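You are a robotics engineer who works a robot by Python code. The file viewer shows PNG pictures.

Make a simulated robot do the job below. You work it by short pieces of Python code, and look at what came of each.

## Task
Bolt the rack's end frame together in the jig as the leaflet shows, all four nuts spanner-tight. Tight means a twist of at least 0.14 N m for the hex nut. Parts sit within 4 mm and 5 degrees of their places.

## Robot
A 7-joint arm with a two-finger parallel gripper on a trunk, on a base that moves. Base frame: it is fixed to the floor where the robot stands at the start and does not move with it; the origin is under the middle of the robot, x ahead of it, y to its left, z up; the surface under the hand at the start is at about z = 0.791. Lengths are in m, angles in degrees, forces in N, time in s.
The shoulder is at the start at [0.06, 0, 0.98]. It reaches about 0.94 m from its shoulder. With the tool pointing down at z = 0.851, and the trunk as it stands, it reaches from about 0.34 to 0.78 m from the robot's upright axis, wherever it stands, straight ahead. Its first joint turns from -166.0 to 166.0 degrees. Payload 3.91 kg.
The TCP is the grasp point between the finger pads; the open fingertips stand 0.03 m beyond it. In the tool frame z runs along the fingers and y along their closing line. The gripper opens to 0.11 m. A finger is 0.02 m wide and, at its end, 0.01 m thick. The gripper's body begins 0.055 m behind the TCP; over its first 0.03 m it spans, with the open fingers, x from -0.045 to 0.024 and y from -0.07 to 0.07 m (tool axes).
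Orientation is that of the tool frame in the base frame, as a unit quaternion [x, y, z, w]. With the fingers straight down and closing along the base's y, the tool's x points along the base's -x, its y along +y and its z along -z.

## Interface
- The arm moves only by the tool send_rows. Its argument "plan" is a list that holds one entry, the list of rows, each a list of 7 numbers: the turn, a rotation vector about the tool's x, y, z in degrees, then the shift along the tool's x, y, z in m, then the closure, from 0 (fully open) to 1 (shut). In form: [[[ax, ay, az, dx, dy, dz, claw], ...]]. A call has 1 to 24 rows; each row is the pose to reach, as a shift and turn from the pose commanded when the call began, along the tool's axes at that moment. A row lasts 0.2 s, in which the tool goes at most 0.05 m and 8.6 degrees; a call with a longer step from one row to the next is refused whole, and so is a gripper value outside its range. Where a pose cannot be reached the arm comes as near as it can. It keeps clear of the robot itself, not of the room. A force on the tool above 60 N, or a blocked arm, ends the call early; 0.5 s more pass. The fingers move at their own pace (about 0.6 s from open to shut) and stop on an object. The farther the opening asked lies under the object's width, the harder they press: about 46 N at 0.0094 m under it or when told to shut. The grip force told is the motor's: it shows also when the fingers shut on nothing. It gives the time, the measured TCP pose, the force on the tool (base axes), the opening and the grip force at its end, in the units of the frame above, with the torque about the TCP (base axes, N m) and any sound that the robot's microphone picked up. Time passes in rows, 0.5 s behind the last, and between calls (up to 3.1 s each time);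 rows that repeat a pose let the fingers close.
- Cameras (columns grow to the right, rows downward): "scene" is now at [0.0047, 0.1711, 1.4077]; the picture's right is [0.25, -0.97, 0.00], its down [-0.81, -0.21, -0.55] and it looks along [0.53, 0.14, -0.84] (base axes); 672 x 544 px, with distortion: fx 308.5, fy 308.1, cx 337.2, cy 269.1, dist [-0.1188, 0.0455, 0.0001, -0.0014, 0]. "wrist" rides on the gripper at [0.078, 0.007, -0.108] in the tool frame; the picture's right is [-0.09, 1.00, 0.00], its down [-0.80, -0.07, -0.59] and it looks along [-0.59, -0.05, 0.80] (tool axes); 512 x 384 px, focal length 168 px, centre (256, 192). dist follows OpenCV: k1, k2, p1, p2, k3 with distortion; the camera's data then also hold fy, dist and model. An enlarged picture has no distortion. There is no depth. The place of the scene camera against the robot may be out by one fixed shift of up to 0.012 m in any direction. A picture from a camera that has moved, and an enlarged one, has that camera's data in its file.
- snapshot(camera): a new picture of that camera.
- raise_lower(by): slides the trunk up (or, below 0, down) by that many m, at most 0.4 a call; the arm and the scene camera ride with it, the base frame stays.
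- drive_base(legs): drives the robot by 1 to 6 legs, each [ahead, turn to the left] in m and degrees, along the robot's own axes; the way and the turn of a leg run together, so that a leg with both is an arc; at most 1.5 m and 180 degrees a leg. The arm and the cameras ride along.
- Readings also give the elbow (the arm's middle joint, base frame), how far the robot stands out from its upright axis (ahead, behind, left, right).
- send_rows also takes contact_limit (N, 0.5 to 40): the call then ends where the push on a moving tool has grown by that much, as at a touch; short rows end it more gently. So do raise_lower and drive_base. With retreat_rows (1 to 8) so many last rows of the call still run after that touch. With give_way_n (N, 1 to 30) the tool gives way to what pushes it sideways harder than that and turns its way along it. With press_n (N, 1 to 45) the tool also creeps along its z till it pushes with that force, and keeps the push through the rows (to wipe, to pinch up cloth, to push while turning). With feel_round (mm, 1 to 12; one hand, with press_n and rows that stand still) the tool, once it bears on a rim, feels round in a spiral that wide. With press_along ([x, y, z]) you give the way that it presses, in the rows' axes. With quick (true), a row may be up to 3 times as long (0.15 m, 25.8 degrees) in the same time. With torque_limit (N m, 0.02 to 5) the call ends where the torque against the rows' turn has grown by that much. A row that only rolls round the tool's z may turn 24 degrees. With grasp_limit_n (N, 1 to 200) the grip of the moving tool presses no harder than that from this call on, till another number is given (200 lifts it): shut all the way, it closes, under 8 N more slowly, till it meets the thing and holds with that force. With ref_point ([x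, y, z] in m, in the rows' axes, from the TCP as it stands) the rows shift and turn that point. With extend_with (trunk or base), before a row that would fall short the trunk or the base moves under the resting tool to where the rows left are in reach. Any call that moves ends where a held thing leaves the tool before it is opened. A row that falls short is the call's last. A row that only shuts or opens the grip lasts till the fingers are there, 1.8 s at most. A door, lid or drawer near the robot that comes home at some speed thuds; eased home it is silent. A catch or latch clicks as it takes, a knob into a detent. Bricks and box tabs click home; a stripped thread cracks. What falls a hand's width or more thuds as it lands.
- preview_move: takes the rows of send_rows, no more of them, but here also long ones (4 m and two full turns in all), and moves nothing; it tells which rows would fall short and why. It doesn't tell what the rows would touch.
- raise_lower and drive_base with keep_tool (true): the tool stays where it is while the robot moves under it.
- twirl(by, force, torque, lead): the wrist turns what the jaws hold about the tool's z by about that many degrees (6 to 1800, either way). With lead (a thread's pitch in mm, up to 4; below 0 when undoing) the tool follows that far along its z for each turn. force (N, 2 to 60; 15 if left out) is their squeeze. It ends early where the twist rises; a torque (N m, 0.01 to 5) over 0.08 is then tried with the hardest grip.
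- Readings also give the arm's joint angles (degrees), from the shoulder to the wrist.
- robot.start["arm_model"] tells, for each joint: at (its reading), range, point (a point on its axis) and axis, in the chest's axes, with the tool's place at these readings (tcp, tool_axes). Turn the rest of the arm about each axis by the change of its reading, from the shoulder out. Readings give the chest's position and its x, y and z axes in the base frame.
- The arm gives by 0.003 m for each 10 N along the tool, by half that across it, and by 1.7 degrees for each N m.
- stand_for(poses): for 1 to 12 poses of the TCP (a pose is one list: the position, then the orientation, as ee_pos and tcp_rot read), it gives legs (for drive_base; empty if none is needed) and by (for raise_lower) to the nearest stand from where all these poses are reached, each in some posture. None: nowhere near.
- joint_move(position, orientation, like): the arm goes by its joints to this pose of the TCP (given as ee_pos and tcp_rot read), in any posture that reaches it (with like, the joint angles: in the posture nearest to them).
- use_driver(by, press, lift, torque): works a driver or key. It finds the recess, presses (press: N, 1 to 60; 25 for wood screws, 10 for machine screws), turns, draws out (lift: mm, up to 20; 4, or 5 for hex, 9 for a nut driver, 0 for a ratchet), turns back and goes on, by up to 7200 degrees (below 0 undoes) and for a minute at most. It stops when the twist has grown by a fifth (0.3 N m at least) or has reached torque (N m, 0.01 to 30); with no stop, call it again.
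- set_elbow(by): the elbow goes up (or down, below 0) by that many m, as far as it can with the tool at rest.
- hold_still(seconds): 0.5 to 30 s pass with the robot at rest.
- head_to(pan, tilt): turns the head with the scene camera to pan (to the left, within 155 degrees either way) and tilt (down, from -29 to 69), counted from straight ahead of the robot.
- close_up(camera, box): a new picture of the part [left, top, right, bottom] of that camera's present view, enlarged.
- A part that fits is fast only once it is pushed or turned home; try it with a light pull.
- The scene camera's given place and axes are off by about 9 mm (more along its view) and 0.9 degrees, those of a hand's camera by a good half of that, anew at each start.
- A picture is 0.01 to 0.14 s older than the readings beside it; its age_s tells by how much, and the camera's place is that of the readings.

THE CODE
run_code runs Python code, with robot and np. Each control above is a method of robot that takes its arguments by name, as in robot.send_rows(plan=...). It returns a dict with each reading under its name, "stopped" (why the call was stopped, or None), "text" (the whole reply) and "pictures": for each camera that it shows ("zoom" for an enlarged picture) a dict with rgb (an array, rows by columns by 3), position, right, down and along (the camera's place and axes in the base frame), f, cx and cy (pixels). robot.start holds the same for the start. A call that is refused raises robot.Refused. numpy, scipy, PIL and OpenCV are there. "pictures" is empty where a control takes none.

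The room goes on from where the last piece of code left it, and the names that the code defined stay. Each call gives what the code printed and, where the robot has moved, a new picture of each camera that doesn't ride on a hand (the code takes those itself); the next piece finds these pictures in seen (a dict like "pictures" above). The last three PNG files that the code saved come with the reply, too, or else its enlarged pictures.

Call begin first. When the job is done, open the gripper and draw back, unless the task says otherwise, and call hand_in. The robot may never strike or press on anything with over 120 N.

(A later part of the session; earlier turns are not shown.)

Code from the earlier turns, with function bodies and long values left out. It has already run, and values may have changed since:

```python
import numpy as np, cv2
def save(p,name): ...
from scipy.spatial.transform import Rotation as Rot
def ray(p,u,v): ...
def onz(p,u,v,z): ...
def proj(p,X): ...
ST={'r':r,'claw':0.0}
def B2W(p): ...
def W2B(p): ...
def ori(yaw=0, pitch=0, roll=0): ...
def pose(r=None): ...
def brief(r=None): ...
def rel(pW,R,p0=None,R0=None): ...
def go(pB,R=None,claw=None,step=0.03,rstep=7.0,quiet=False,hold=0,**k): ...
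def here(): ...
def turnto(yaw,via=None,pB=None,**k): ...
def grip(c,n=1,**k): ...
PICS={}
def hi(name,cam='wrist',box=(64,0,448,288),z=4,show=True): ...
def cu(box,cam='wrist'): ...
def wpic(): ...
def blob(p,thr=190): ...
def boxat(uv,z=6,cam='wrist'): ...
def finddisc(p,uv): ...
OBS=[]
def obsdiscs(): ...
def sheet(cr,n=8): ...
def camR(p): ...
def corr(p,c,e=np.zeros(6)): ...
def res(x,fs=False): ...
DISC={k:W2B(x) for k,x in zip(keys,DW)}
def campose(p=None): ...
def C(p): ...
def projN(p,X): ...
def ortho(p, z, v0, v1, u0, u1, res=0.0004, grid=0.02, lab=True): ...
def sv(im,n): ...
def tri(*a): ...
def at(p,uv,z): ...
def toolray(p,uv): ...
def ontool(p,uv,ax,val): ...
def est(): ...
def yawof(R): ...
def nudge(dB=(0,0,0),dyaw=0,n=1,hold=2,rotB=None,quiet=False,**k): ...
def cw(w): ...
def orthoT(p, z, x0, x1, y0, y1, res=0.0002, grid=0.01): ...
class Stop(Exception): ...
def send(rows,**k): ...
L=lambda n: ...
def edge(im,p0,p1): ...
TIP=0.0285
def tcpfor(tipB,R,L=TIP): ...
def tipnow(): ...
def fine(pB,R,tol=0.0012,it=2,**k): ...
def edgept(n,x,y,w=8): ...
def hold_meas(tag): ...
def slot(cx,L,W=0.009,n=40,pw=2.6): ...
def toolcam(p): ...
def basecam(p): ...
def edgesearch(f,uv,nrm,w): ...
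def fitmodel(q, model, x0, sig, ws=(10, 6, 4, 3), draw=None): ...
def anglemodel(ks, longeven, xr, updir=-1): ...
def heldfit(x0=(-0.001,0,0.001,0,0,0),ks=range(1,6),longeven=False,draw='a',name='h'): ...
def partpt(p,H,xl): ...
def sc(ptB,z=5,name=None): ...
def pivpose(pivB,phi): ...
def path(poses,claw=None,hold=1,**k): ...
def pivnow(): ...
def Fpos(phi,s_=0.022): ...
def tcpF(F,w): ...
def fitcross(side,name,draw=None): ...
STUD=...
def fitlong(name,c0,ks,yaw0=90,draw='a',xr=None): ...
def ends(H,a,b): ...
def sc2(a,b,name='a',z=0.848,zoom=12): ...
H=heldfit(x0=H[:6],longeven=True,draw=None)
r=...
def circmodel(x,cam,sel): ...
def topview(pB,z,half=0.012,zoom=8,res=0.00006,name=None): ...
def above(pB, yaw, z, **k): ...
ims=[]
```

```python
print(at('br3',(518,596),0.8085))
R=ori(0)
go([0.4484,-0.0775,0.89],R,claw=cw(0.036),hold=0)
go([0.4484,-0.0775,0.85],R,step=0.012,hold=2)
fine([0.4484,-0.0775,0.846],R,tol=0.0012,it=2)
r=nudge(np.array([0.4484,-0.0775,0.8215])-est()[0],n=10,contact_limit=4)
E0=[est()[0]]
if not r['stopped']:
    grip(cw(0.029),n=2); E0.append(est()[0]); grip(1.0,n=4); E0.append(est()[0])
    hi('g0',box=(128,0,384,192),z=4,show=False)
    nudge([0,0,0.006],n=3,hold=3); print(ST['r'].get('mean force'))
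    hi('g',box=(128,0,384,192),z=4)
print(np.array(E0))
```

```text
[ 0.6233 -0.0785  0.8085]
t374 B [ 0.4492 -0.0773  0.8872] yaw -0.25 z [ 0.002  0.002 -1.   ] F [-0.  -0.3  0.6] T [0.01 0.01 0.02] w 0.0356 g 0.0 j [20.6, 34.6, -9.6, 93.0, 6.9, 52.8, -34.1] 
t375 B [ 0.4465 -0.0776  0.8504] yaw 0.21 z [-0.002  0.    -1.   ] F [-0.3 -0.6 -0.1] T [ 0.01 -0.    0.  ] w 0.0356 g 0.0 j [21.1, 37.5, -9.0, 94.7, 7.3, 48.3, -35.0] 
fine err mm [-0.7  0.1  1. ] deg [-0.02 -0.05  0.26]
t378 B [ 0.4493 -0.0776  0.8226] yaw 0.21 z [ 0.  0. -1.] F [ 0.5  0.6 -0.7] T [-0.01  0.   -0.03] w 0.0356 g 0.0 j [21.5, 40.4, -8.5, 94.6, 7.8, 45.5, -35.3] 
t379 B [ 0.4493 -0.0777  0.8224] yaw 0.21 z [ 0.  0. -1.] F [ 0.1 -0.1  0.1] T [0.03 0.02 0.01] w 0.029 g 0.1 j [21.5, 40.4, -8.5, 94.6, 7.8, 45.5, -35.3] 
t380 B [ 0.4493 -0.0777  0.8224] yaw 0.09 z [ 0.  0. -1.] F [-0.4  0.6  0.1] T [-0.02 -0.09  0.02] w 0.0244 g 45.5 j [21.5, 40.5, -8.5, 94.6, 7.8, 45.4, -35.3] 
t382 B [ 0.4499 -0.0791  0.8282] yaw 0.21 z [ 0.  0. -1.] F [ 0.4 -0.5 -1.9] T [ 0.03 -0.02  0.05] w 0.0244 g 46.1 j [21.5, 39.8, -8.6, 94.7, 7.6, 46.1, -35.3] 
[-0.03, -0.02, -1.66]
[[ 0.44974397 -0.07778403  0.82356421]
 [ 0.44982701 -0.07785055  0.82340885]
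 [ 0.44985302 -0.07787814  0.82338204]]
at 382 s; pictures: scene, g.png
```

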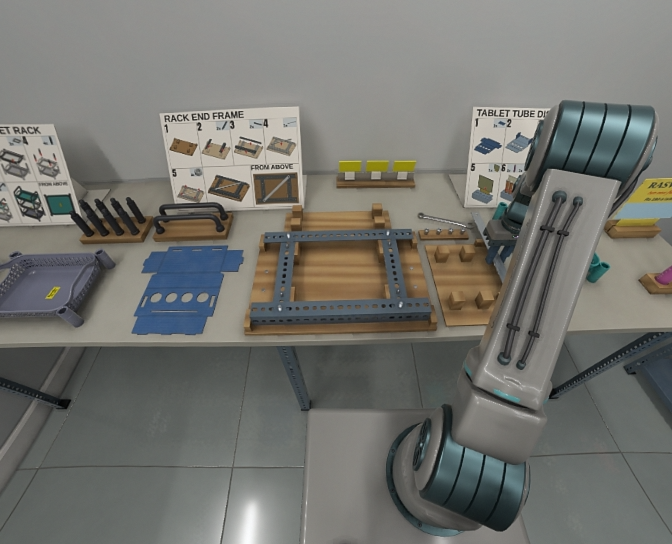

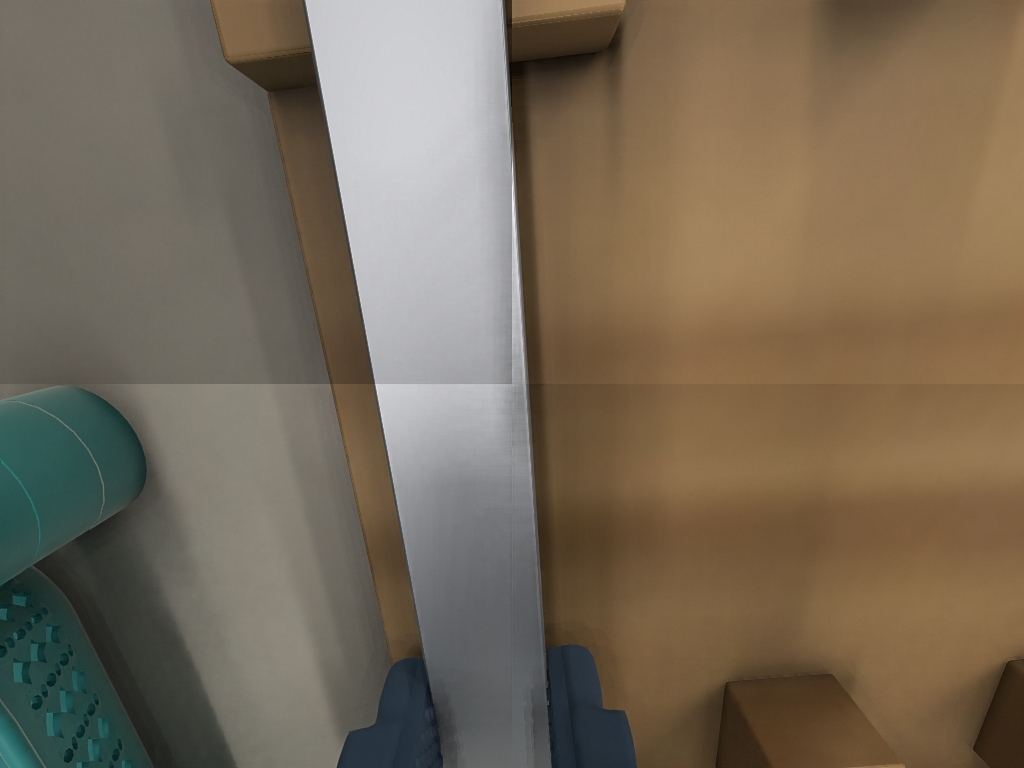

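```python
im=PICS['g']['rgb']; pts=[]
for y,xl,xr in ((100,322,513),(600,415,543)):
    a=ontool('g',edge(im,(xl-9,y),(xl+9,y)),2,0.0145); b=ontool('g',edge(im,(xr-7,y),(xr+7,y)),2,0.0145); print(a,b); pts.append((a+b)/2)
byaw=np.degrees(np.arctan2(pts[0][1]-pts[1][1],pts[0][0]-pts[1][0])); print('yaw in tool',byaw,pts)
HB=np.array([0.0015,(pts[0][1]+pts[1][1])/2,0.0145,0,0,byaw])
STUD['FR']=np.array([0.5216,0.2082]); STUD['NL']=np.array([0.2917,0.4739]); STUD['FL']=np.array([0.5193,0.4742])
dv=STUD['FR']-STUD['NL']; ang=np.degrees(np.arctan2(dv[1],dv[0])); mid=(STUD['FR']+STUD['NL'])/2; print(ang,np.linalg.norm(dv),mid)
def endsB():
    e,R=est(); Rp=Rot.from_rotvec(HB[3:6],degrees=True); out=[e+W2B(R.apply(HB[:3]+Rp.apply([xl,0,0]))) for xl in (0.1752,-0.1752)]
    out.sort(key=lambda x:x[1])
    print('FR err',((out[0][:2]-STUD['FR'])*1000).round(1),'z %.4f'%out[0][2],'NL err',((out[1][:2]-STUD['NL'])*1000).round(1),'z %.4f'%out[1][2]); return out
go([0.447,-0.075,0.90],ori(0),step=0.006)
go([0.42,0.20,0.90],ori(0),step=0.015)
RB=ori(ang+byaw); c=np.r_[mid,0.90]-W2B(RB.apply([HB[0],HB[1],0]))
go(c,RB,step=0.012,rstep=4)
go([c[0],c[1],0.878],RB,step=0.005,hold=2,contact_limit=3)
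endsB(); sc2('FR','NL',zoom=12)
```

```text
[ 0.0988 -0.0118  0.0145] [0.0965 0.0128 0.0145]
[ 0.0286 -0.0121  0.0145] [0.0263 0.0127 0.0145]
yaw in tool 0.163235397418938 [array([0.09765, 0.0005 , 0.0145 ]), array([0.02745, 0.0003 , 0.0145 ])]
-49.13162295936701 0.35135523334653773 [0.40665 0.34105]
t385 B [ 0.4486 -0.0754  0.9002] yaw 0.21 z [-0.002  0.    -1.   ] F [-0.1 -0.5 -1.4] T [ 0.    0.02 -0.02] w 0.0244 g 45.9 j [20.7, 33.5, -9.3, 92.6, 6.3, 54.4, -34.0] 
t389 B [0.4186 0.1997 0.8991] yaw -0.25 z [-0.    -0.002 -1.   ] F [ 0.5 -0.3 -1.6] T [-0.01  0.03  0.01] w 0.0244 g 46.0 j [-7.4, 21.3, -5.2, 113.3, 2.5, 45.5, -0.6] 
t392 B [0.4087 0.342  0.8989] yaw -48.68 z [-0.002 -0.003 -1.   ] F [ 0.4  0.3 -2.3] T [0.   0.01 0.  ] w 0.0244 g 46.3 j [-30.8, 23.5, -12.2, 110.1, 6.4, 47.3, 62.4] 
t394 B [0.4073 0.3389 0.8806] yaw -49.30 z [-0.004 -0.003 -1.   ] F [ 0.5 -0.5 -1.4] T [-0.02 -0.03  0.  ] w 0.0244 g 46.3 j [-30.2, 25.2, -11.9, 111.3, 7.1, 44.4, 61.9] 
FR err [-1.2 -1.2] z 0.8659 NL err [ 0.6 -0.9] z 0.8660
at 394 s; pictures: scene, a.png
```

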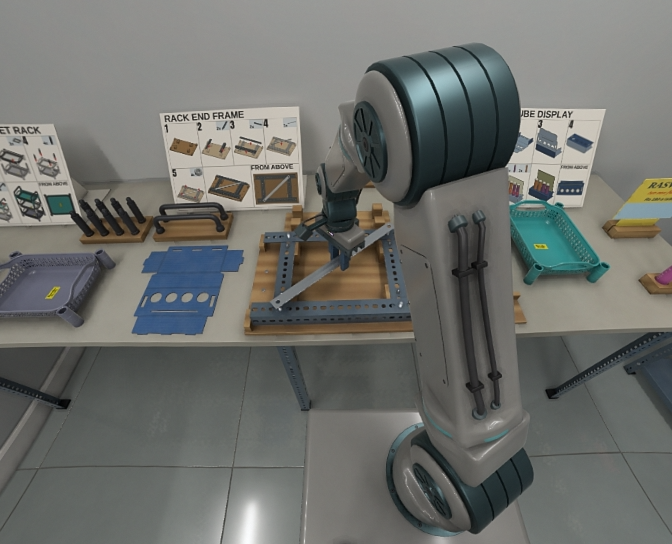

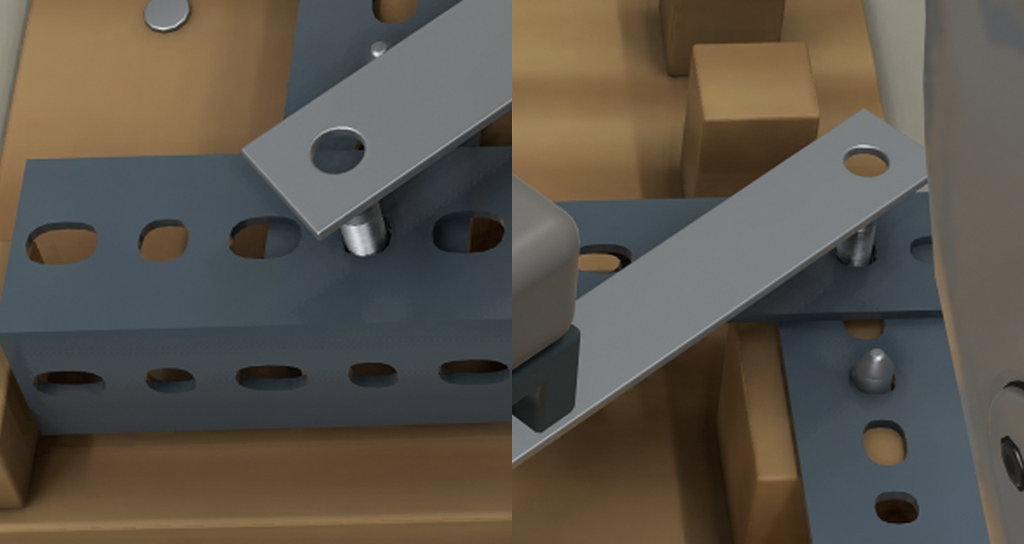

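```python
nudge([0.0003,0.0008,-0.0125],dyaw=0.2,n=9,hold=2,contact_limit=3)
endsB(); sc2('FR','NL',zoom=16)
```

```text
t396 B [0.4068 0.3406 0.8652] yaw -49.30 z [-0.004 -0.003 -1.   ] F [-0.8 -0.1 -1.2] T [0.   0.02 0.  ] w 0.0244 g 46.4 j [-30.1, 26.6, -11.6, 111.8, 7.5, 42.6, 61.7] 
FR err [-0.9  0.5] z 0.8515 NL err [1.1 0.9] z 0.8513
at 396 s; pictures: scene, a.png
```

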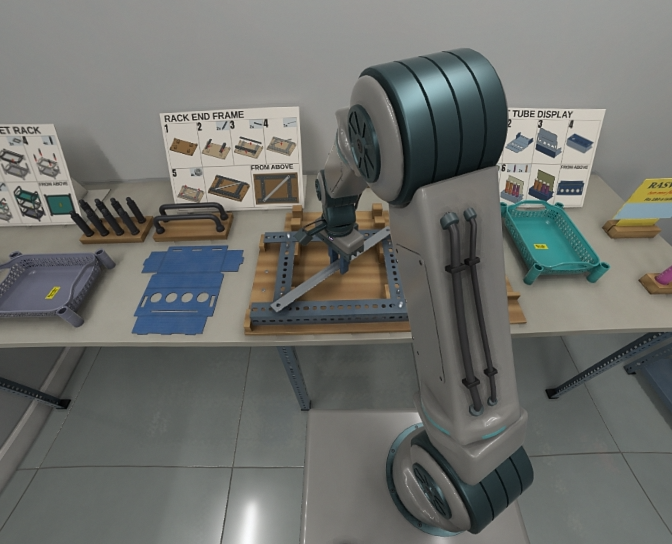

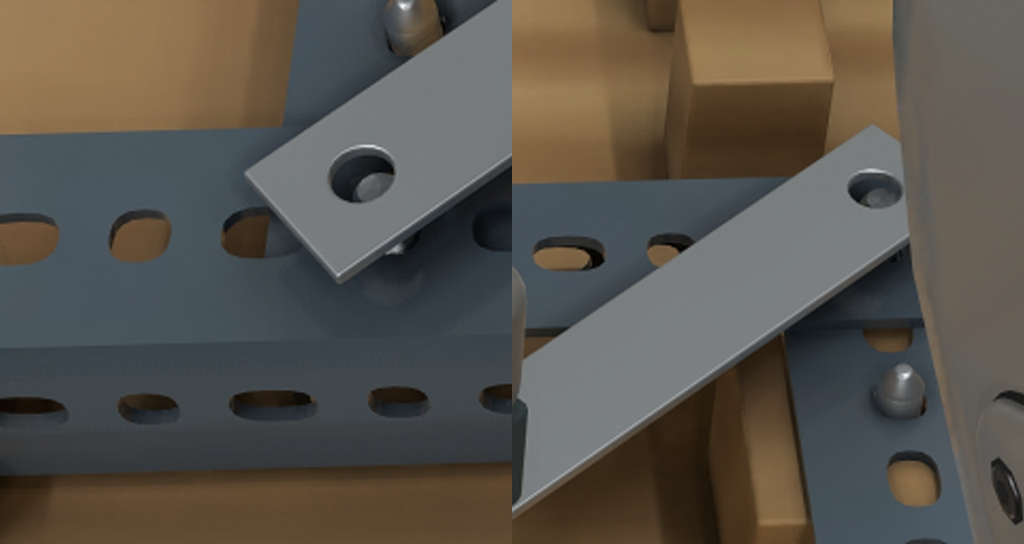

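```python
nudge([-0.0003,-0.0013,0.0003],dyaw=0.12,n=2,hold=2,contact_limit=5)
endsB(); sc2('FR','NL',zoom=16)
```

```text
t397 B [0.4062 0.3391 0.8661] yaw -49.30 z [-0.004 -0.003 -1.   ] F [ 0.1 -0.4 -0.8] T [ 0.01  0.02 -0.03] w 0.0244 g 46.2 j [-29.9, 26.4, -11.6, 112.1, 7.5, 42.4, 61.5] 
FR err [-2.1 -1.2] z 0.8515 NL err [-0.1 -0.8] z 0.8514
at 397 s; pictures: scene, a.png
```

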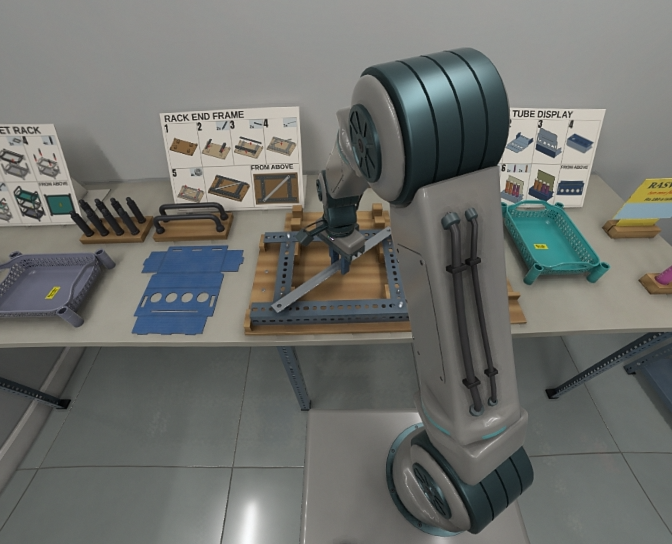

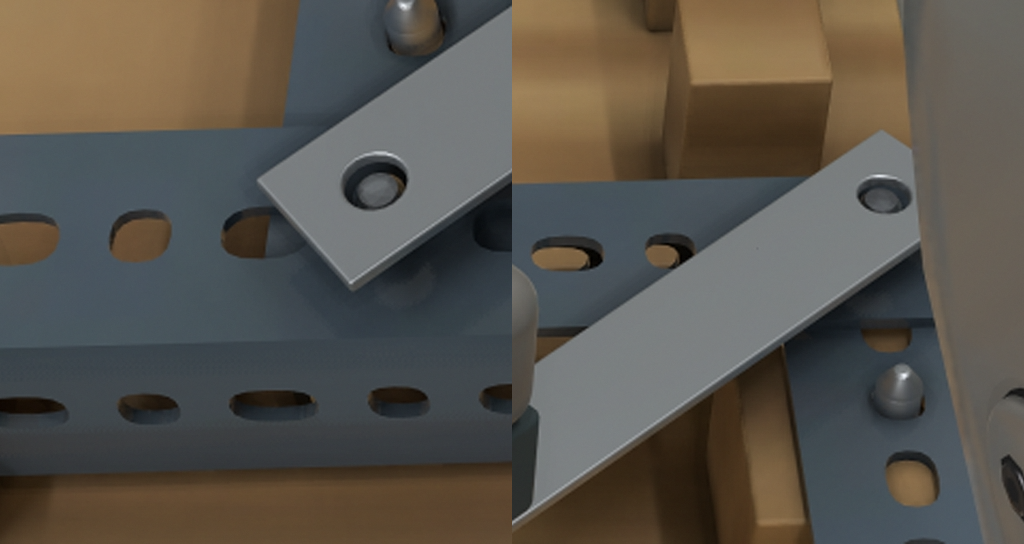

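```python
r=nudge([0.0004,0.0002,-0.004],n=5,hold=1,contact_limit=5)
endsB()
if not r['stopped']:
    r=nudge([0,0,-0.010],n=10,hold=2,contact_limit=6)
endsB(); sc2('FR','NL',zoom=16)
```

```text
t398 B [0.4076 0.3386 0.8622] yaw -49.08 z [-0.002  0.005 -1.   ] F [ 0.9 -1.4 -1.9] T [-0.02 -0.02  0.03] w 0.0244 g 46.1 j [-29.5, 26.7, -11.3, 112.3, 8.1, 41.7, 60.9] 
FR err [-0.6 -1. ] z 0.8468 NL err [ 0.7 -1.2] z 0.8485
t401 B [0.4081 0.3395 0.8525] yaw -49.30 z [ 0.001  0.002 -1.   ] F [ 0.9 -1.7  2.3] T [-0.19 -0.1  -0.06] w 0.0244 g 45.5 j [-29.7, 27.7, -11.3, 112.5, 8.1, 40.4, 61.2] 
FR err [-0.6 -0.8] z 0.8382 NL err [ 1.6 -0.2] z 0.8380
at 401 s; pictures: scene, a.png
```

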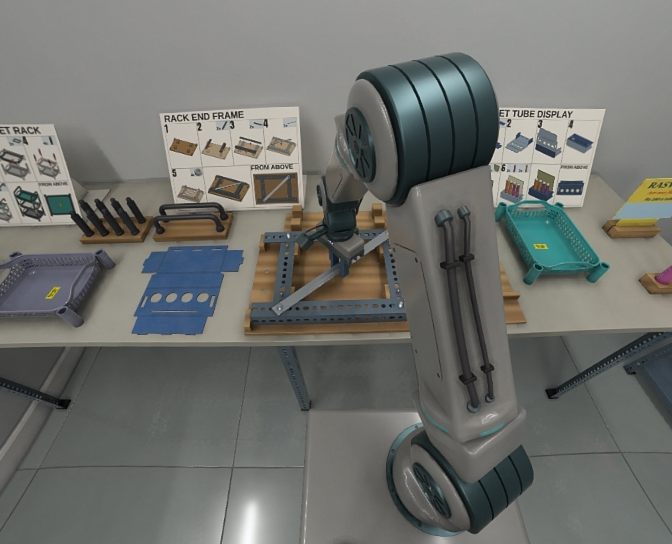

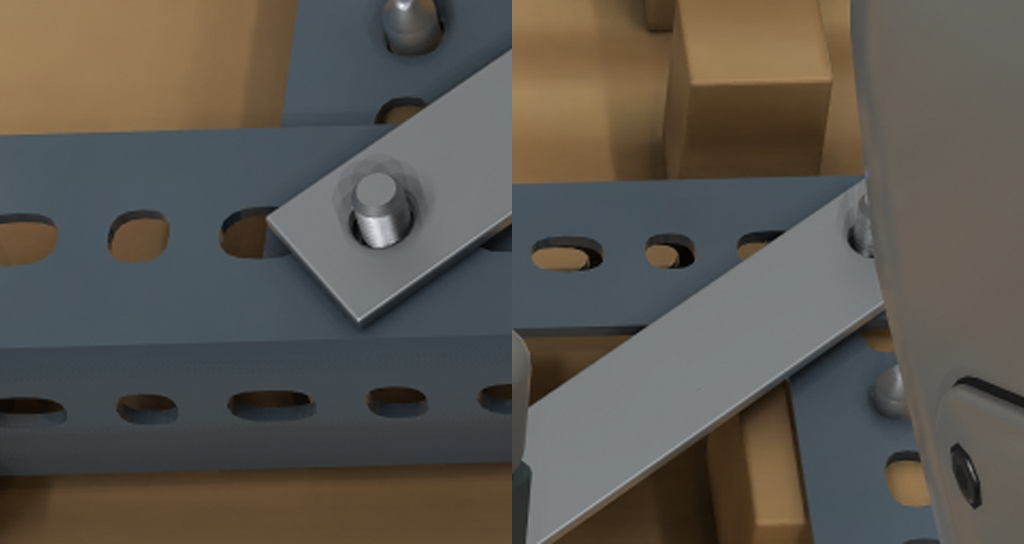

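```python
nudge([0,0,0.001],hold=1,quiet=True)
grip(cw(0.030),n=3); grip(cw(0.045),n=2)
nudge([0,0,0.06],n=6,hold=0)
go([0.45,0.34,0.97],ori(60),hold=1)
ims=[sc([*STUD[k],0.845],16)['rgb'][100:450,140:530] for k in ('FL','FR','NL','NR')]
sv(np.vstack([np.hstack(ims[:2]),np.hstack(ims[2:])]),'a')
go([0.58,0.10,0.92],ori(0),quiet=True)
go([0.60,0.03,0.87],ori(0),claw=cw(0.06),hold=2); hi('nu1',box=(128,0,384,192),z=4)
go([0.53,0.03,0.88],ori(0),hold=2); hi('nu2',box=(128,96,384,192),z=4,show=False)
go([0.545,0.03,0.86],ori(0,-25),hold=2); hi('nu3',box=(128,96,384,192),z=4,show=False)
sv(np.vstack([PICS['nu2']['rgb'],PICS['nu3']['rgb']]),'b')
```

```text
t402 B [0.4075 0.3395 0.8536] yaw -49.08 z [ 0.003  0.001 -1.   ] F [ 0.4 -1.   0. ] T [-0.01  0.   -0.02] w 0.0302 g 0.0 j [-29.6, 27.7, -11.2, 112.6, 8.1, 40.3, 61.0] 
t403 B [0.4077 0.3394 0.8534] yaw -49.08 z [ 0.003  0.001 -1.   ] F [ 0.8  0.1 -0.4] T [-0.   -0.02 -0.01] w 0.045 g 0.1 j [-29.7, 27.7, -11.2, 112.6, 8.1, 40.3, 61.0] 
t405 B [0.4065 0.339  0.9133] yaw -49.08 z [ 0.003  0.001 -1.   ] F [ 0.5  0.3 -0.8] T [ 0.03 -0.01 -0.02] w 0.045 g 0.2 j [-30.6, 21.9, -12.4, 109.9, 6.1, 48.7, 62.5] 
t409 B [0.4502 0.3408 0.9696] yaw 60.49 z [-0.001 -0.003 -1.   ] F [ 0.2  0.1 -0.3] T [ 0.    0.   -0.01] w 0.045 g 0.0 j [-11.7, 23.1, 9.5, 97.2, -4.3, 60.1, -39.4] 
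t413 B [0.6025 0.031  0.8673] yaw 0.56 z [ 0.003 -0.008 -1.   ] F [-0.9 -0.3  0.2] T [ 0.03 -0.04  0.01] w 0.0601 g 0.1 j [8.3, 51.0, -7.7, 64.9, 6.2, 64.1, -17.9] 
t414 B [0.5249 0.0326 0.8824] yaw -0.02 z [-0.002  0.    -1.   ] F [0.6 0.  1.1] T [ 0.03 -0.   -0.04] w 0.0601 g 0.1 j [8.9, 39.0, -7.9, 85.5, 5.9, 56.0, -20.0] 
t415 B [0.5483 0.0285 0.86  ] yaw -0.48 z [ 0.423 -0.005 -0.906] F [-0.2  0.  -0.2] T [-0.01 -0.03  0.  ] w 0.0601 g 0.1 j [18.7, 34.6, 2.9, 101.5, 16.6, 20.7, -32.2]
at 415 s; pictures: scene, a.png, nu1.png, b.png
```

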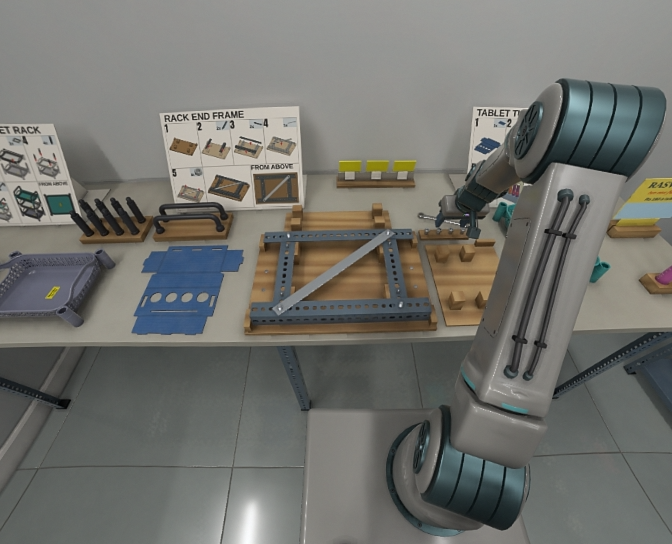

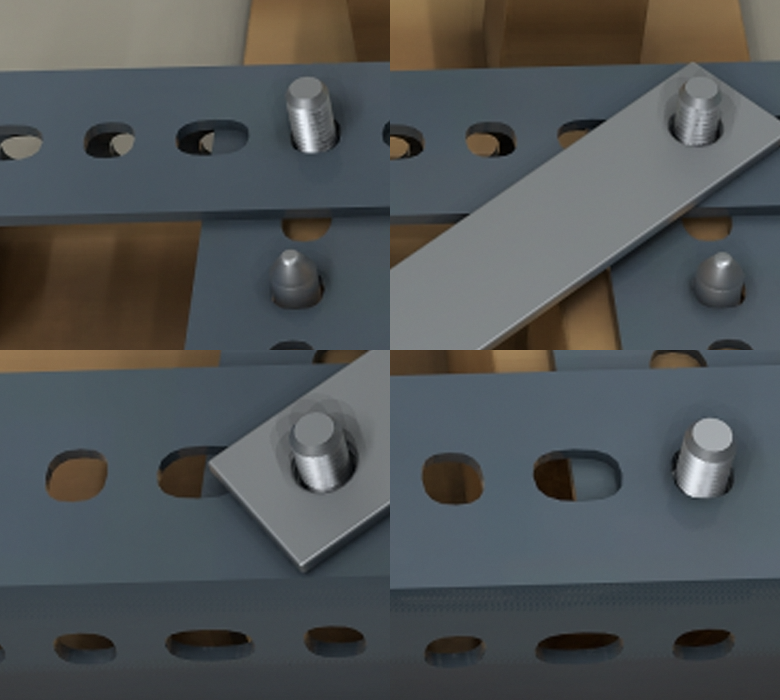

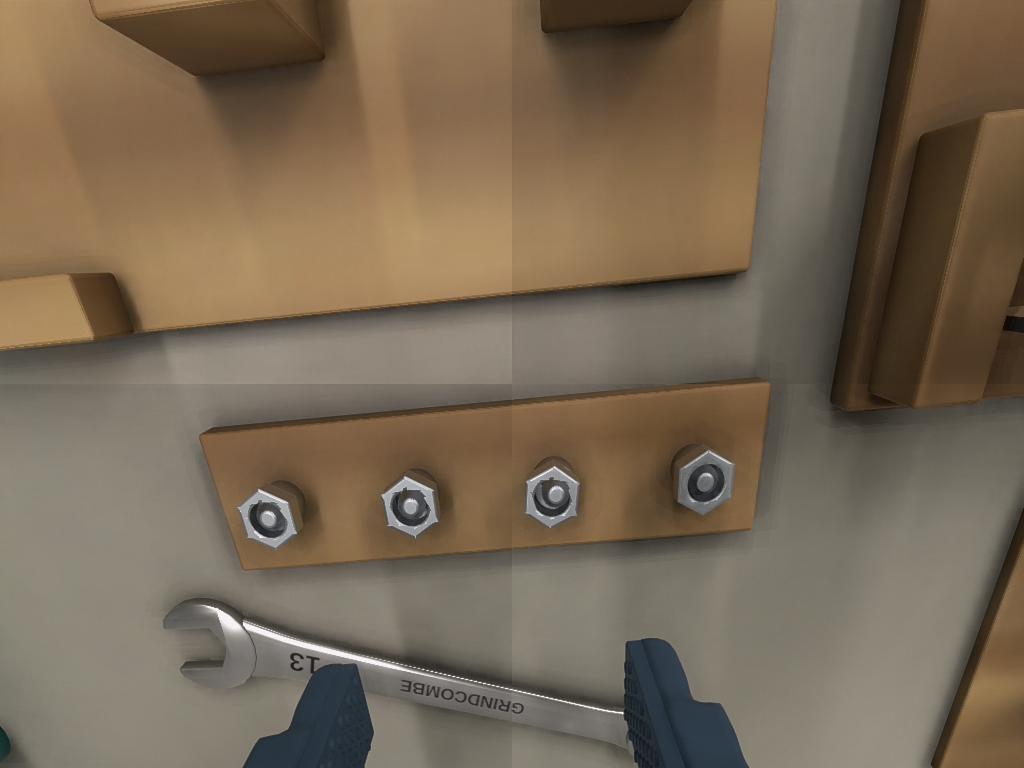

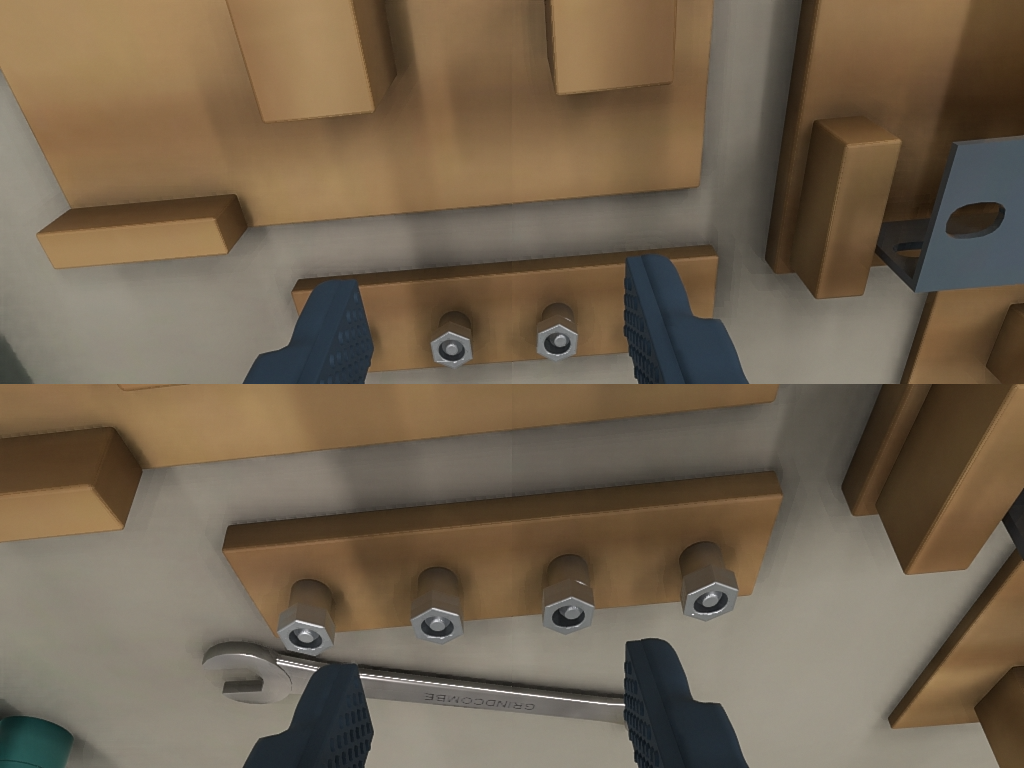

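```python
def hexpts(c,yaw,af=0.013,n=6):
    P=[];N=[]
    for k in range(6):
        a=np.radians(yaw+90+60*k); nn=np.array([np.cos(a),np.sin(a),0]); t=np.array([-nn[1],nn[0],0])
        for s_ in np.linspace(-0.7,0.7,n): P.append(np.array(c)+nn*af/2+t*s_*af/2/np.sqrt(3)); N.append(nn)
    return np.array(P),np.array(N)
def hexmodel(x,cam,sel):
    P,N=hexpts(x[:3],x[3],x[4]); return P,N,None
U1=[(706,480),(552,496),(410,507),(269,518)]; U3=[(709,214),(568,227),(437,238),(306,250)]
NUT=[]
for i in range(4):
    print(tri(('nu1',U1[i]),('nu3',U3[i])))
for i,uv in ((1,(557,341)),(2,(451,348))): print(tri(('nu1',U1[i]),('nu2',uv)),tri(('nu3',U3[i]),('nu2',uv)))
for i,uv in ((1,(918,158)),(2,(761,240)),(3,(620,316))): print(tri(('br3',uv),('nu3',U3[i])))
ims=[]
for i in range(4):
    c=at('nu1',U1[i],0.8095)
    x,e,n=fitmodel(basecam(PICS['nu1']),hexmodel,[*c,0,0.013],[.002,.002,1e-6,10,.001],ws=(5,3,2,2))
    print(x.round(4),e,n); NUT.append(x)
    ims.append(ortho(PICS['nu1'],0.8095,c[0]-.012,c[0]+.012,c[1]-.012,c[1]+.012,res=0.0001,grid=0.004))
sv(np.hstack([im[:238,:238] for im in ims]),'a')
```

```text
(array([0.5687, 0.0856, 0.8045]), [0.63, 0.63])
(array([0.5695, 0.0482, 0.8038]), [0.4, 0.4])
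(array([0.5692, 0.0125, 0.8038]), [0.3, 0.3])
(array([ 0.5688, -0.0237,  0.8042]), [0.34, 0.34])
(array([0.5696, 0.048 , 0.8035]), [0.54, 0.54]) (array([0.569 , 0.0476, 0.8043]), [0.13, 0.13])
(array([0.5696, 0.0121, 0.8025]), [0.48, 0.48]) (array([0.5684, 0.0121, 0.8046]), [0.21, 0.21])
(array([0.5684, 0.0476, 0.8047]), [0.16, 0.16])
(array([0.568 , 0.012 , 0.8046]), [0.4, 0.4])
(array([ 0.568 , -0.0241,  0.8048]), [0.32, 0.32])
[0.568  0.0849 0.8095 0.1708 0.0127] 0.22563280834634375 36
[ 0.5682  0.0483  0.8095 -7.3086  0.0122] 0.19945326310976208 36
[ 0.5677  0.0137  0.8095 -0.0338  0.0122] 0.28366798876763044 36
[ 0.5677 -0.0218  0.8095  0.0474  0.0122] 0.28403172735735016 36
at 415 s; pictures: a.png
```

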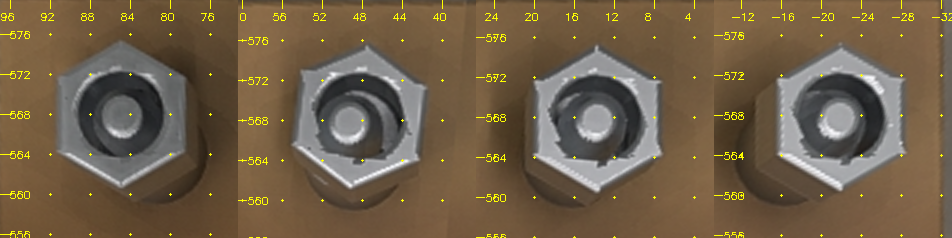

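```python
NUTZ=0.8045
NUTS=[(0.5685,0.0845,0),(0.569,0.0478,-7),(0.5684,0.012,0),(0.5684,-0.024,0)]
FB=[222,140,286,188]
def nutview(name='nv'):
    p=cu(FB); PICS[name]=p; return p
def nut_in_tool(p,z,x0=0,y0=0,yaw=0,draw=None,free=False):
    q=toolcam(p)
    return fitmodel(q,hexmodel,[x0,y0,z,yaw,0.0129],[.003,.003,.003 if free else 1e-6,10,1e-6 if free else .0005],ws=(16,8,4,3),draw=draw)
def overnut(i):
    v,u,yaw=NUTS[i]; R=ori(yaw)
    go([v,u,0.87],R,claw=cw(0.024),hold=0,quiet=True)
    go([v,u,NUTZ+TIP+0.005],R,step=0.008,hold=2)
    fine([v,u,NUTZ+TIP+0.004],R,tol=0.001)
    p=nutview(); e=est()[0]; zt=e[2]-NUTZ
    x,er,n=nut_in_tool(p,zt,draw='a'); print('nut in tool',x.round(4),round(er,2),n)
    return x
nudge([0,0,0.04],hold=0,quiet=True)
x=overnut(0)
```

```text
t419 B [0.5676 0.0853 0.8363] yaw -0.02 z [ 0.     0.002 -1.   ] F [ 0.8 -0.7  0.1] T [0.03 0.01 0.  ] w 0.0243 g 0.2 j [3.0, 46.3, -8.5, 79.8, 7.7, 54.4, -15.0] 
fine err mm [ 0.  -1.   0.6] deg [ 0.13 -0.08 -0.01]
nut in tool [-0.0016  0.001   0.0331  0.0957  0.0133] 0.39 36
at 420 s; pictures: scene, a.png
```

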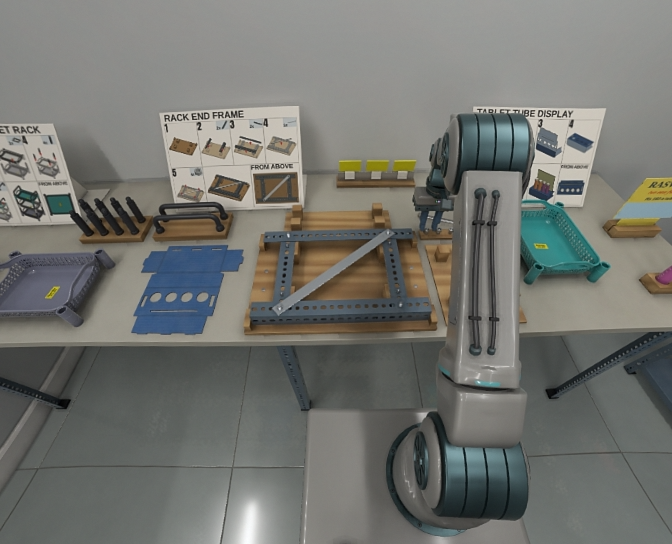

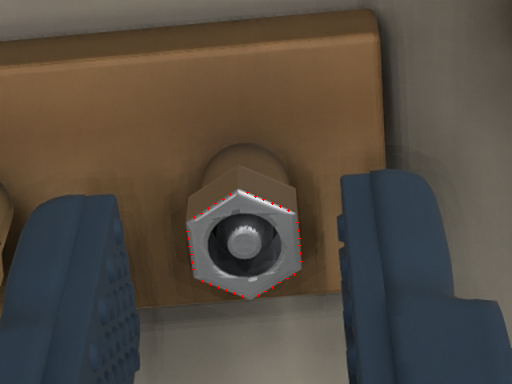

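```python
def nudgeT(d,n=1,hold=2,**k):
    return nudge(W2B(pose()[1].apply(d)),n=n,hold=hold,**k)
def nutcheck(draw='a',yaw=0):
    p=nutview(); e=est()[0]; zt=e[2]-NUTZ
    x,er,n=nut_in_tool(p,zt,yaw=yaw,draw=draw); print('nut in tool',x.round(4),round(er,2),n); return x
nudgeT([-0.0013,0.001,0.0095],n=6,contact_limit=4)
x=nutcheck()
hi('g',box=(128,96,384,192),z=4);
```

```text
t422 B [0.569  0.0864 0.8275] yaw -0.02 z [ 0.002  0.002 -1.   ] F [ 0.5 -1.   0.4] T [-0.03  0.02  0.02] w 0.0243 g 0.0 j [3.0, 47.3, -8.4, 79.5, 7.8, 53.7, -15.0] 
nut in tool [-1.0000e-04 -5.0000e-04  2.3000e-02  1.1759e+00  1.0900e-02] 0.37 23
at 422 s; pictures: scene, a.png, g.png
```

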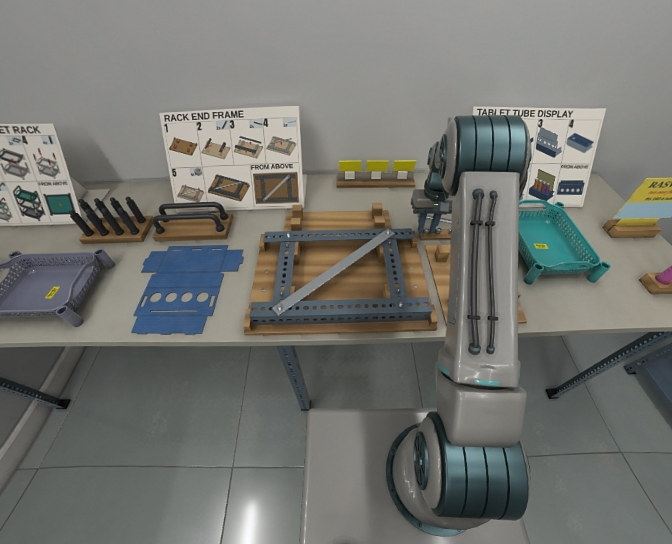

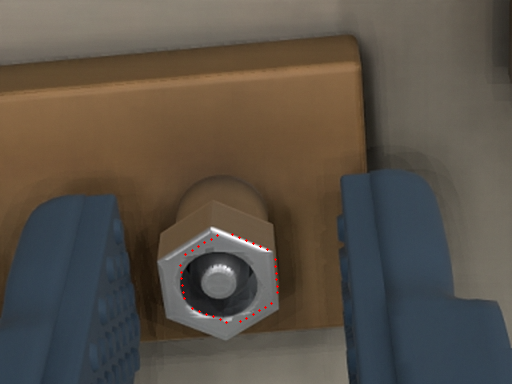

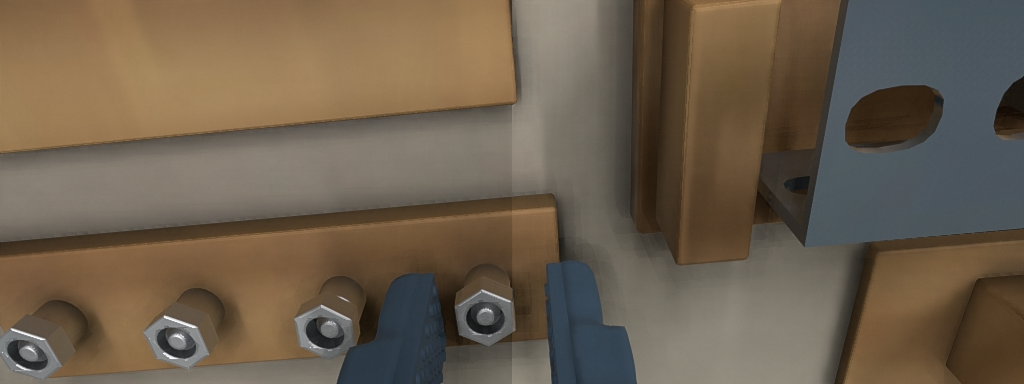

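```python
for z in (0.022,0.024):
    P=[ontool('g',uv,2,z) for uv in [(485,316),(329,329),(176,342),(26,354)]]
    print(z,P,np.linalg.norm(P[0]-P[3])/3)
    print('  nut',ontool('nv',(219,284),2,z),[ontool('nv',uv,2,z)[:2] for uv in [(215,227),(275,251),(279,308),(227,340),(166,318),(158,261)]])
for n,uvs in (('nu1',[(706,480),(268,519)]),('nu3',[(711,215),(304,252)])):
    a,b=[at(n,uv,0.8040) for uv in uvs]; print(a,b,np.linalg.norm(a-b)/3)
print(tri(('nu1',(706,480)),('nu3',(711,215)),('g',(485,316))),tri(('nu1',(268,519)),('nu3',(304,252)),('g',(26,354))))
```

```text
0.022 [array([ 0.0004, -0.0017,  0.022 ]), array([ 0.0003, -0.038 ,  0.022 ]), array([ 0.    , -0.0746,  0.022 ]), array([-0.    , -0.1114,  0.022 ])] 0.036566909753066215
  nut [-0.0001 -0.0016  0.022 ] [array([ 0.0072, -0.0012]), array([0.0036, 0.0051]), array([-0.0039,  0.0049]), array([-0.0078, -0.0016]), array([-0.0041, -0.0083]), array([ 0.0035, -0.0081])]
0.024 [array([-0.0007, -0.0019,  0.024 ]), array([-0.0009, -0.0388,  0.024 ]), array([-0.0012, -0.0759,  0.024 ]), array([-0.0012, -0.1133,  0.024 ])] 0.03713370735897807
  nut [-0.0013 -0.0018  0.024 ] [array([ 0.0062, -0.0014]), array([0.0025, 0.0051]), array([-0.0052,  0.0048]), array([-0.0091, -0.0018]), array([-0.0054, -0.0086]), array([ 0.0024, -0.0084])]
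[0.5688 0.0864 0.804 ] [ 0.5691 -0.0238  0.804 ] 0.03673346944923359
[0.5697 0.0857 0.804 ] [ 0.5699 -0.0251  0.804 ] 0.03693339350175604
(array([0.5687, 0.0859, 0.8047]), [0.3, 0.46, 0.17]) (array([ 0.569 , -0.0241,  0.8047]), [0.52, 0.56, 0.08])
at 422 s; pictures: none, as the robot has not moved
```

```python
nudgeT([-0.0002,-0.001,-0.0006],n=1,hold=2)
grip(1.0,n=6,grasp_limit_n=25)
p=nutview('nv0'); print(est()[0])
nudge([0,0,0.015],n=5,hold=1)
p=nutview('nv'); sv(np.hstack([PICS['nv0']['rgb'],p['rgb']]),'a')
nudge([0,0,0.05],n=4,hold=0)
R=ori(0)
go([*STUD['FR'],0.89],R,step=0.015,hold=1)
a=sc(tipnow(),24)
go([*STUD['FR'],0.89],ori(90),quiet=True); go([*STUD['FR'],0.89],ori(180),hold=1)
b=sc(tipnow(),24)
sv(np.hstack([a['rgb'],b['rgb']]),'b')
```

```text
t423 B [0.5686 0.0851 0.8273] yaw -0.02 z [ 0.002  0.002 -1.   ] F [-0.3  0.5  0. ] T [0.   0.01 0.  ] w 0.0243 g 0.1 j [3.2, 47.4, -8.4, 79.4, 7.8, 53.7, -15.1] 
t425 B [0.5688 0.0853 0.8277] yaw -0.02 z [-0.002  0.004 -1.   ] F [0.2 0.4 0.4] T [ 0.03 -0.    0.03] w 0.0123 g 24.4 j [3.2, 47.5, -8.4, 79.2, 7.7, 54.0, -15.1] 
[0.56863498 0.0846052  0.82779182]
t426 B [0.5703 0.0844 0.8427] yaw -0.02 z [-0.002  0.004 -1.   ] F [0.2 0.8 0.2] T [ 0.03 -0.04  0.  ] w 0.0123 g 24.3 j [3.1, 46.3, -8.5, 78.6, 7.5, 55.7, -14.9] 
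t428 B [0.5698 0.0849 0.8931] yaw -0.02 z [-0.002  0.004 -1.   ] F [-0.  -0.9  0.3] T [-0.   -0.01  0.02] w 0.0123 g 24.5 j [3.0, 42.7, -8.8, 76.6, 6.9, 61.4, -14.4] 
t430 B [0.5224 0.2076 0.8879] yaw -0.02 z [-0.002  0.004 -1.   ] F [ 0.5  0.  -0.3] T [ 0.03 -0.   -0.04] w 0.0123 g 24.8 j [-9.1, 35.0, -8.0, 91.6, 5.8, 53.9, -2.5] 
t436 B [0.5223 0.2076 0.8899] yaw 179.98 z [ 0.  0. -1.] F [-0.7  0.  -0.4] T [0.   0.   0.02] w 0.0123 g 24.3 j [19.2, 38.9, 33.3, 91.4, -24.3, 56.9, -160.0]
at 436 s; pictures: scene, a.png, b.png
```

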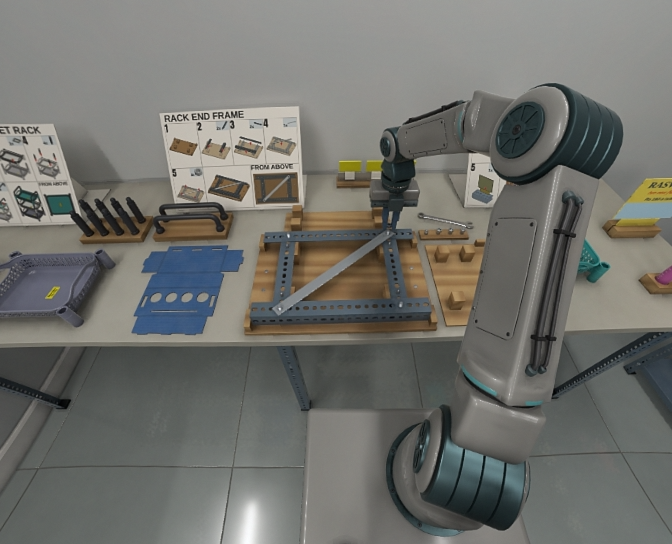

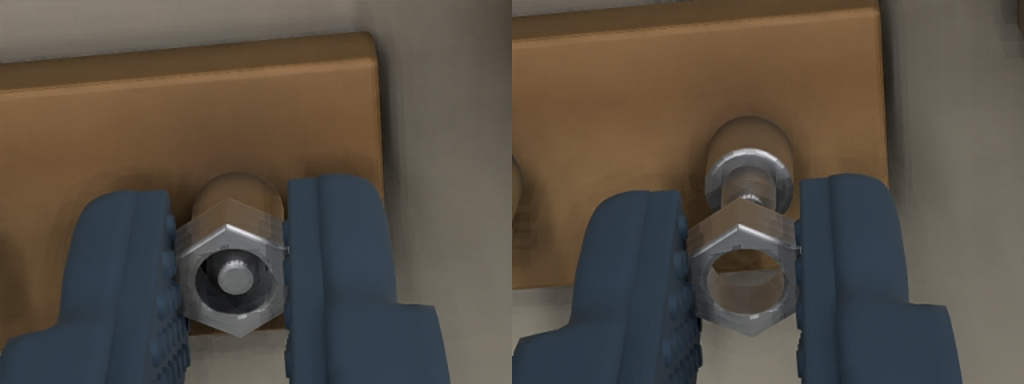

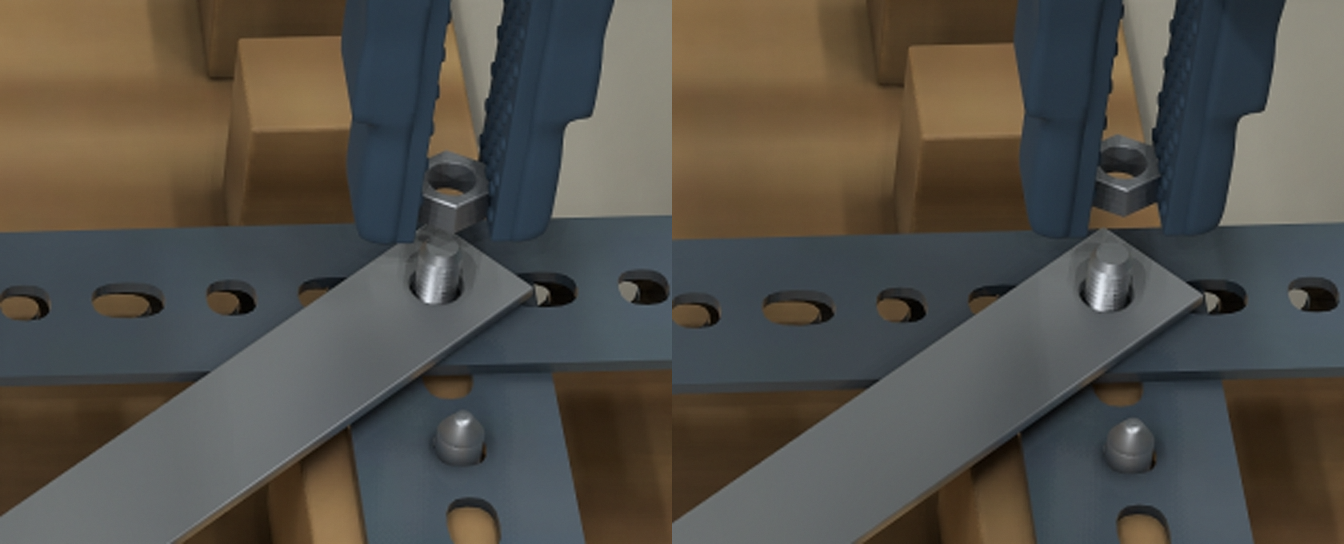

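```python
NUTH={'pic':PICS['nv']}
nold=len(OBS); CROPS=[]
def finddisc2(p,uv):
    rgb=p['rgb'].astype(float)
    m=((rgb[...,2]/(rgb[...,0]+1)>0.85)&(rgb.max(2)>80)).astype(np.uint8)
    m=cv2.morphologyEx(m,cv2.MORPH_OPEN,np.ones((3,3)))
    n,l,s_,c=cv2.connectedComponentsWithStats(m); best=None
    for k in range(1,n):
        if s_[k,4]<150 or s_[k,4]>12000: continue
        cs,_=cv2.findContours((l==k).astype(np.uint8),cv2.RETR_EXTERNAL,cv2.CHAIN_APPROX_NONE)
        e=cv2.fitEllipse(cs[0]); ar=np.pi*e[1][0]*e[1][1]/4
        if abs(ar/s_[k,4]-1)>0.06: continue
        d=np.linalg.norm(np.array(e[0])-uv)
        if d<30 and (best is None or d<best[0]): best=(d,np.array(e[0]),e)
    return best
def obsdiscs():
    w=C(dict(wpic(),cam='wrist')); vid=max(o['v'] for o in OBS)+1; got=[]
    for k in ('d0','d2'):
        X=B2W(DISC[k])
        if (X-w['position'])@w['along']<0.03: continue
        uv=proj(w,X)
        if not(12<uv[0]<500 and 12<uv[1]<225): continue
        p=cu(boxat(uv)); b=finddisc2(p,proj(C(p),X))
        if b is None: continue
        OBS.append(dict(v=vid,k=k,uv=b[1],p={kk:vv for kk,vv in p.items() if kk!='rgb'}))
        im=p['rgb'].copy(); cv2.ellipse(im,b[2],(255,0,0),1); c=b[1].astype(int)
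        CROPS.append(np.pad(im,((60,60),(60,60),(0,0)))[c[1]:c[1]+120,c[0]:c[0]+120])
        got.append((k,((at(p,b[1],0.7948)-DISC[k])[:2]*1000).round(1).tolist()))
    print(got)
go([0.44,0.14,0.92],ori(180),quiet=True)
V=[(180,0,0,0.39,0.858),(180,0,0,0.365,0.90),(180,20,0,0.39,0.865),(180,-20,0,0.37,0.865),(180,0,-15,0.39,0.87),(120,0,0,0.40,0.858),(90,0,0,0.407,0.858),(90,15,0,0.407,0.87),(90,-15,0,0.407,0.87),(60,0,0,0.42,0.858),
(0,0,0,0.425,0.858),(0,0,0,0.45,0.90),(0,20,0,0.425,0.865),(0,-20,0,0.445,0.865),(0,0,15,0.425,0.87),(0,0,-15,0.425,0.87),(-60,0,0,0.42,0.858),(-90,0,0,0.407,0.858),(-120,0,0,0.40,0.858),(0,0,0,0.425,0.858)]
for yaw,pit,rol,v,z in V:
    r=go([v,0.143,z],ori(yaw,pit,rol),hold=2,step=0.015,quiet=True)
    if r['stopped']: break
    print(yaw,pit,rol,end=' '); obsdiscs()
nudge([0,0,0.05],hold=0)
sv(sheet(CROPS),'a')
```

```text
180 0 0 [('d0', [1.5, 0.6]), ('d2', [-0.2, -0.5])]
180 0 0 [('d0', [-0.1, -0.4]), ('d2', [0.0, -0.3])]
180 20 0 [('d0', [0.0, -0.9]), ('d2', [-0.2, -1.0])]
180 -20 0 [('d0', [-0.2, -0.0]), ('d2', [0.0, -0.0])]
180 0 -15 [('d2', [-0.2, 0.9])]
120 0 0 [('d2', [1.0, 0.3])]
90 0 0 [('d0', [0.6, -0.2]), ('d2', [0.7, -0.3])]
90 15 0 [('d0', [0.2, -0.5]), ('d2', [3.1, -1.2])]
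90 -15 0 [('d0', [0.6, -0.2]), ('d2', [1.0, -0.3])]
60 0 0 [('d0', [-0.3, 0.1])]
0 0 0 [('d0', [1.2, -0.7])]
0 0 0 [('d0', [0.8, -0.4]), ('d2', [0.4, -0.2])]
0 20 0 [('d0', [1.3, -0.8])]
0 -20 0 [('d0', [0.9, 0.2]), ('d2', [0.8, 0.2])]
0 0 15 [('d0', [0.0, 0.3]), ('d2', [-0.2, 0.4])]
0 0 -15 [('d0', [0.9, -1.0])]
-60 0 0 [('d0', [1.4, -1.2]), ('d2', [1.4, -1.1])]
-90 0 0 [('d0', [0.7, -1.3]), ('d2', [0.7, -1.2])]
-120 0 0 [('d0', [1.3, -0.3]), ('d2', [1.5, -0.7])]
0 0 0 [('d0', [1.0, -0.3])]
t472 B [0.4284 0.1416 0.9096] yaw 0.09 z [-0.004  0.    -1.   ] F [-0.1  0.1  0.7] T [ 0.01 -0.01 -0.02] w 0.0123 g 24.4 j [2.5, 21.7, -2.3, 110.1, 1.2, 48.4, -7.1]
at 472 s; pictures: scene, a.png
```

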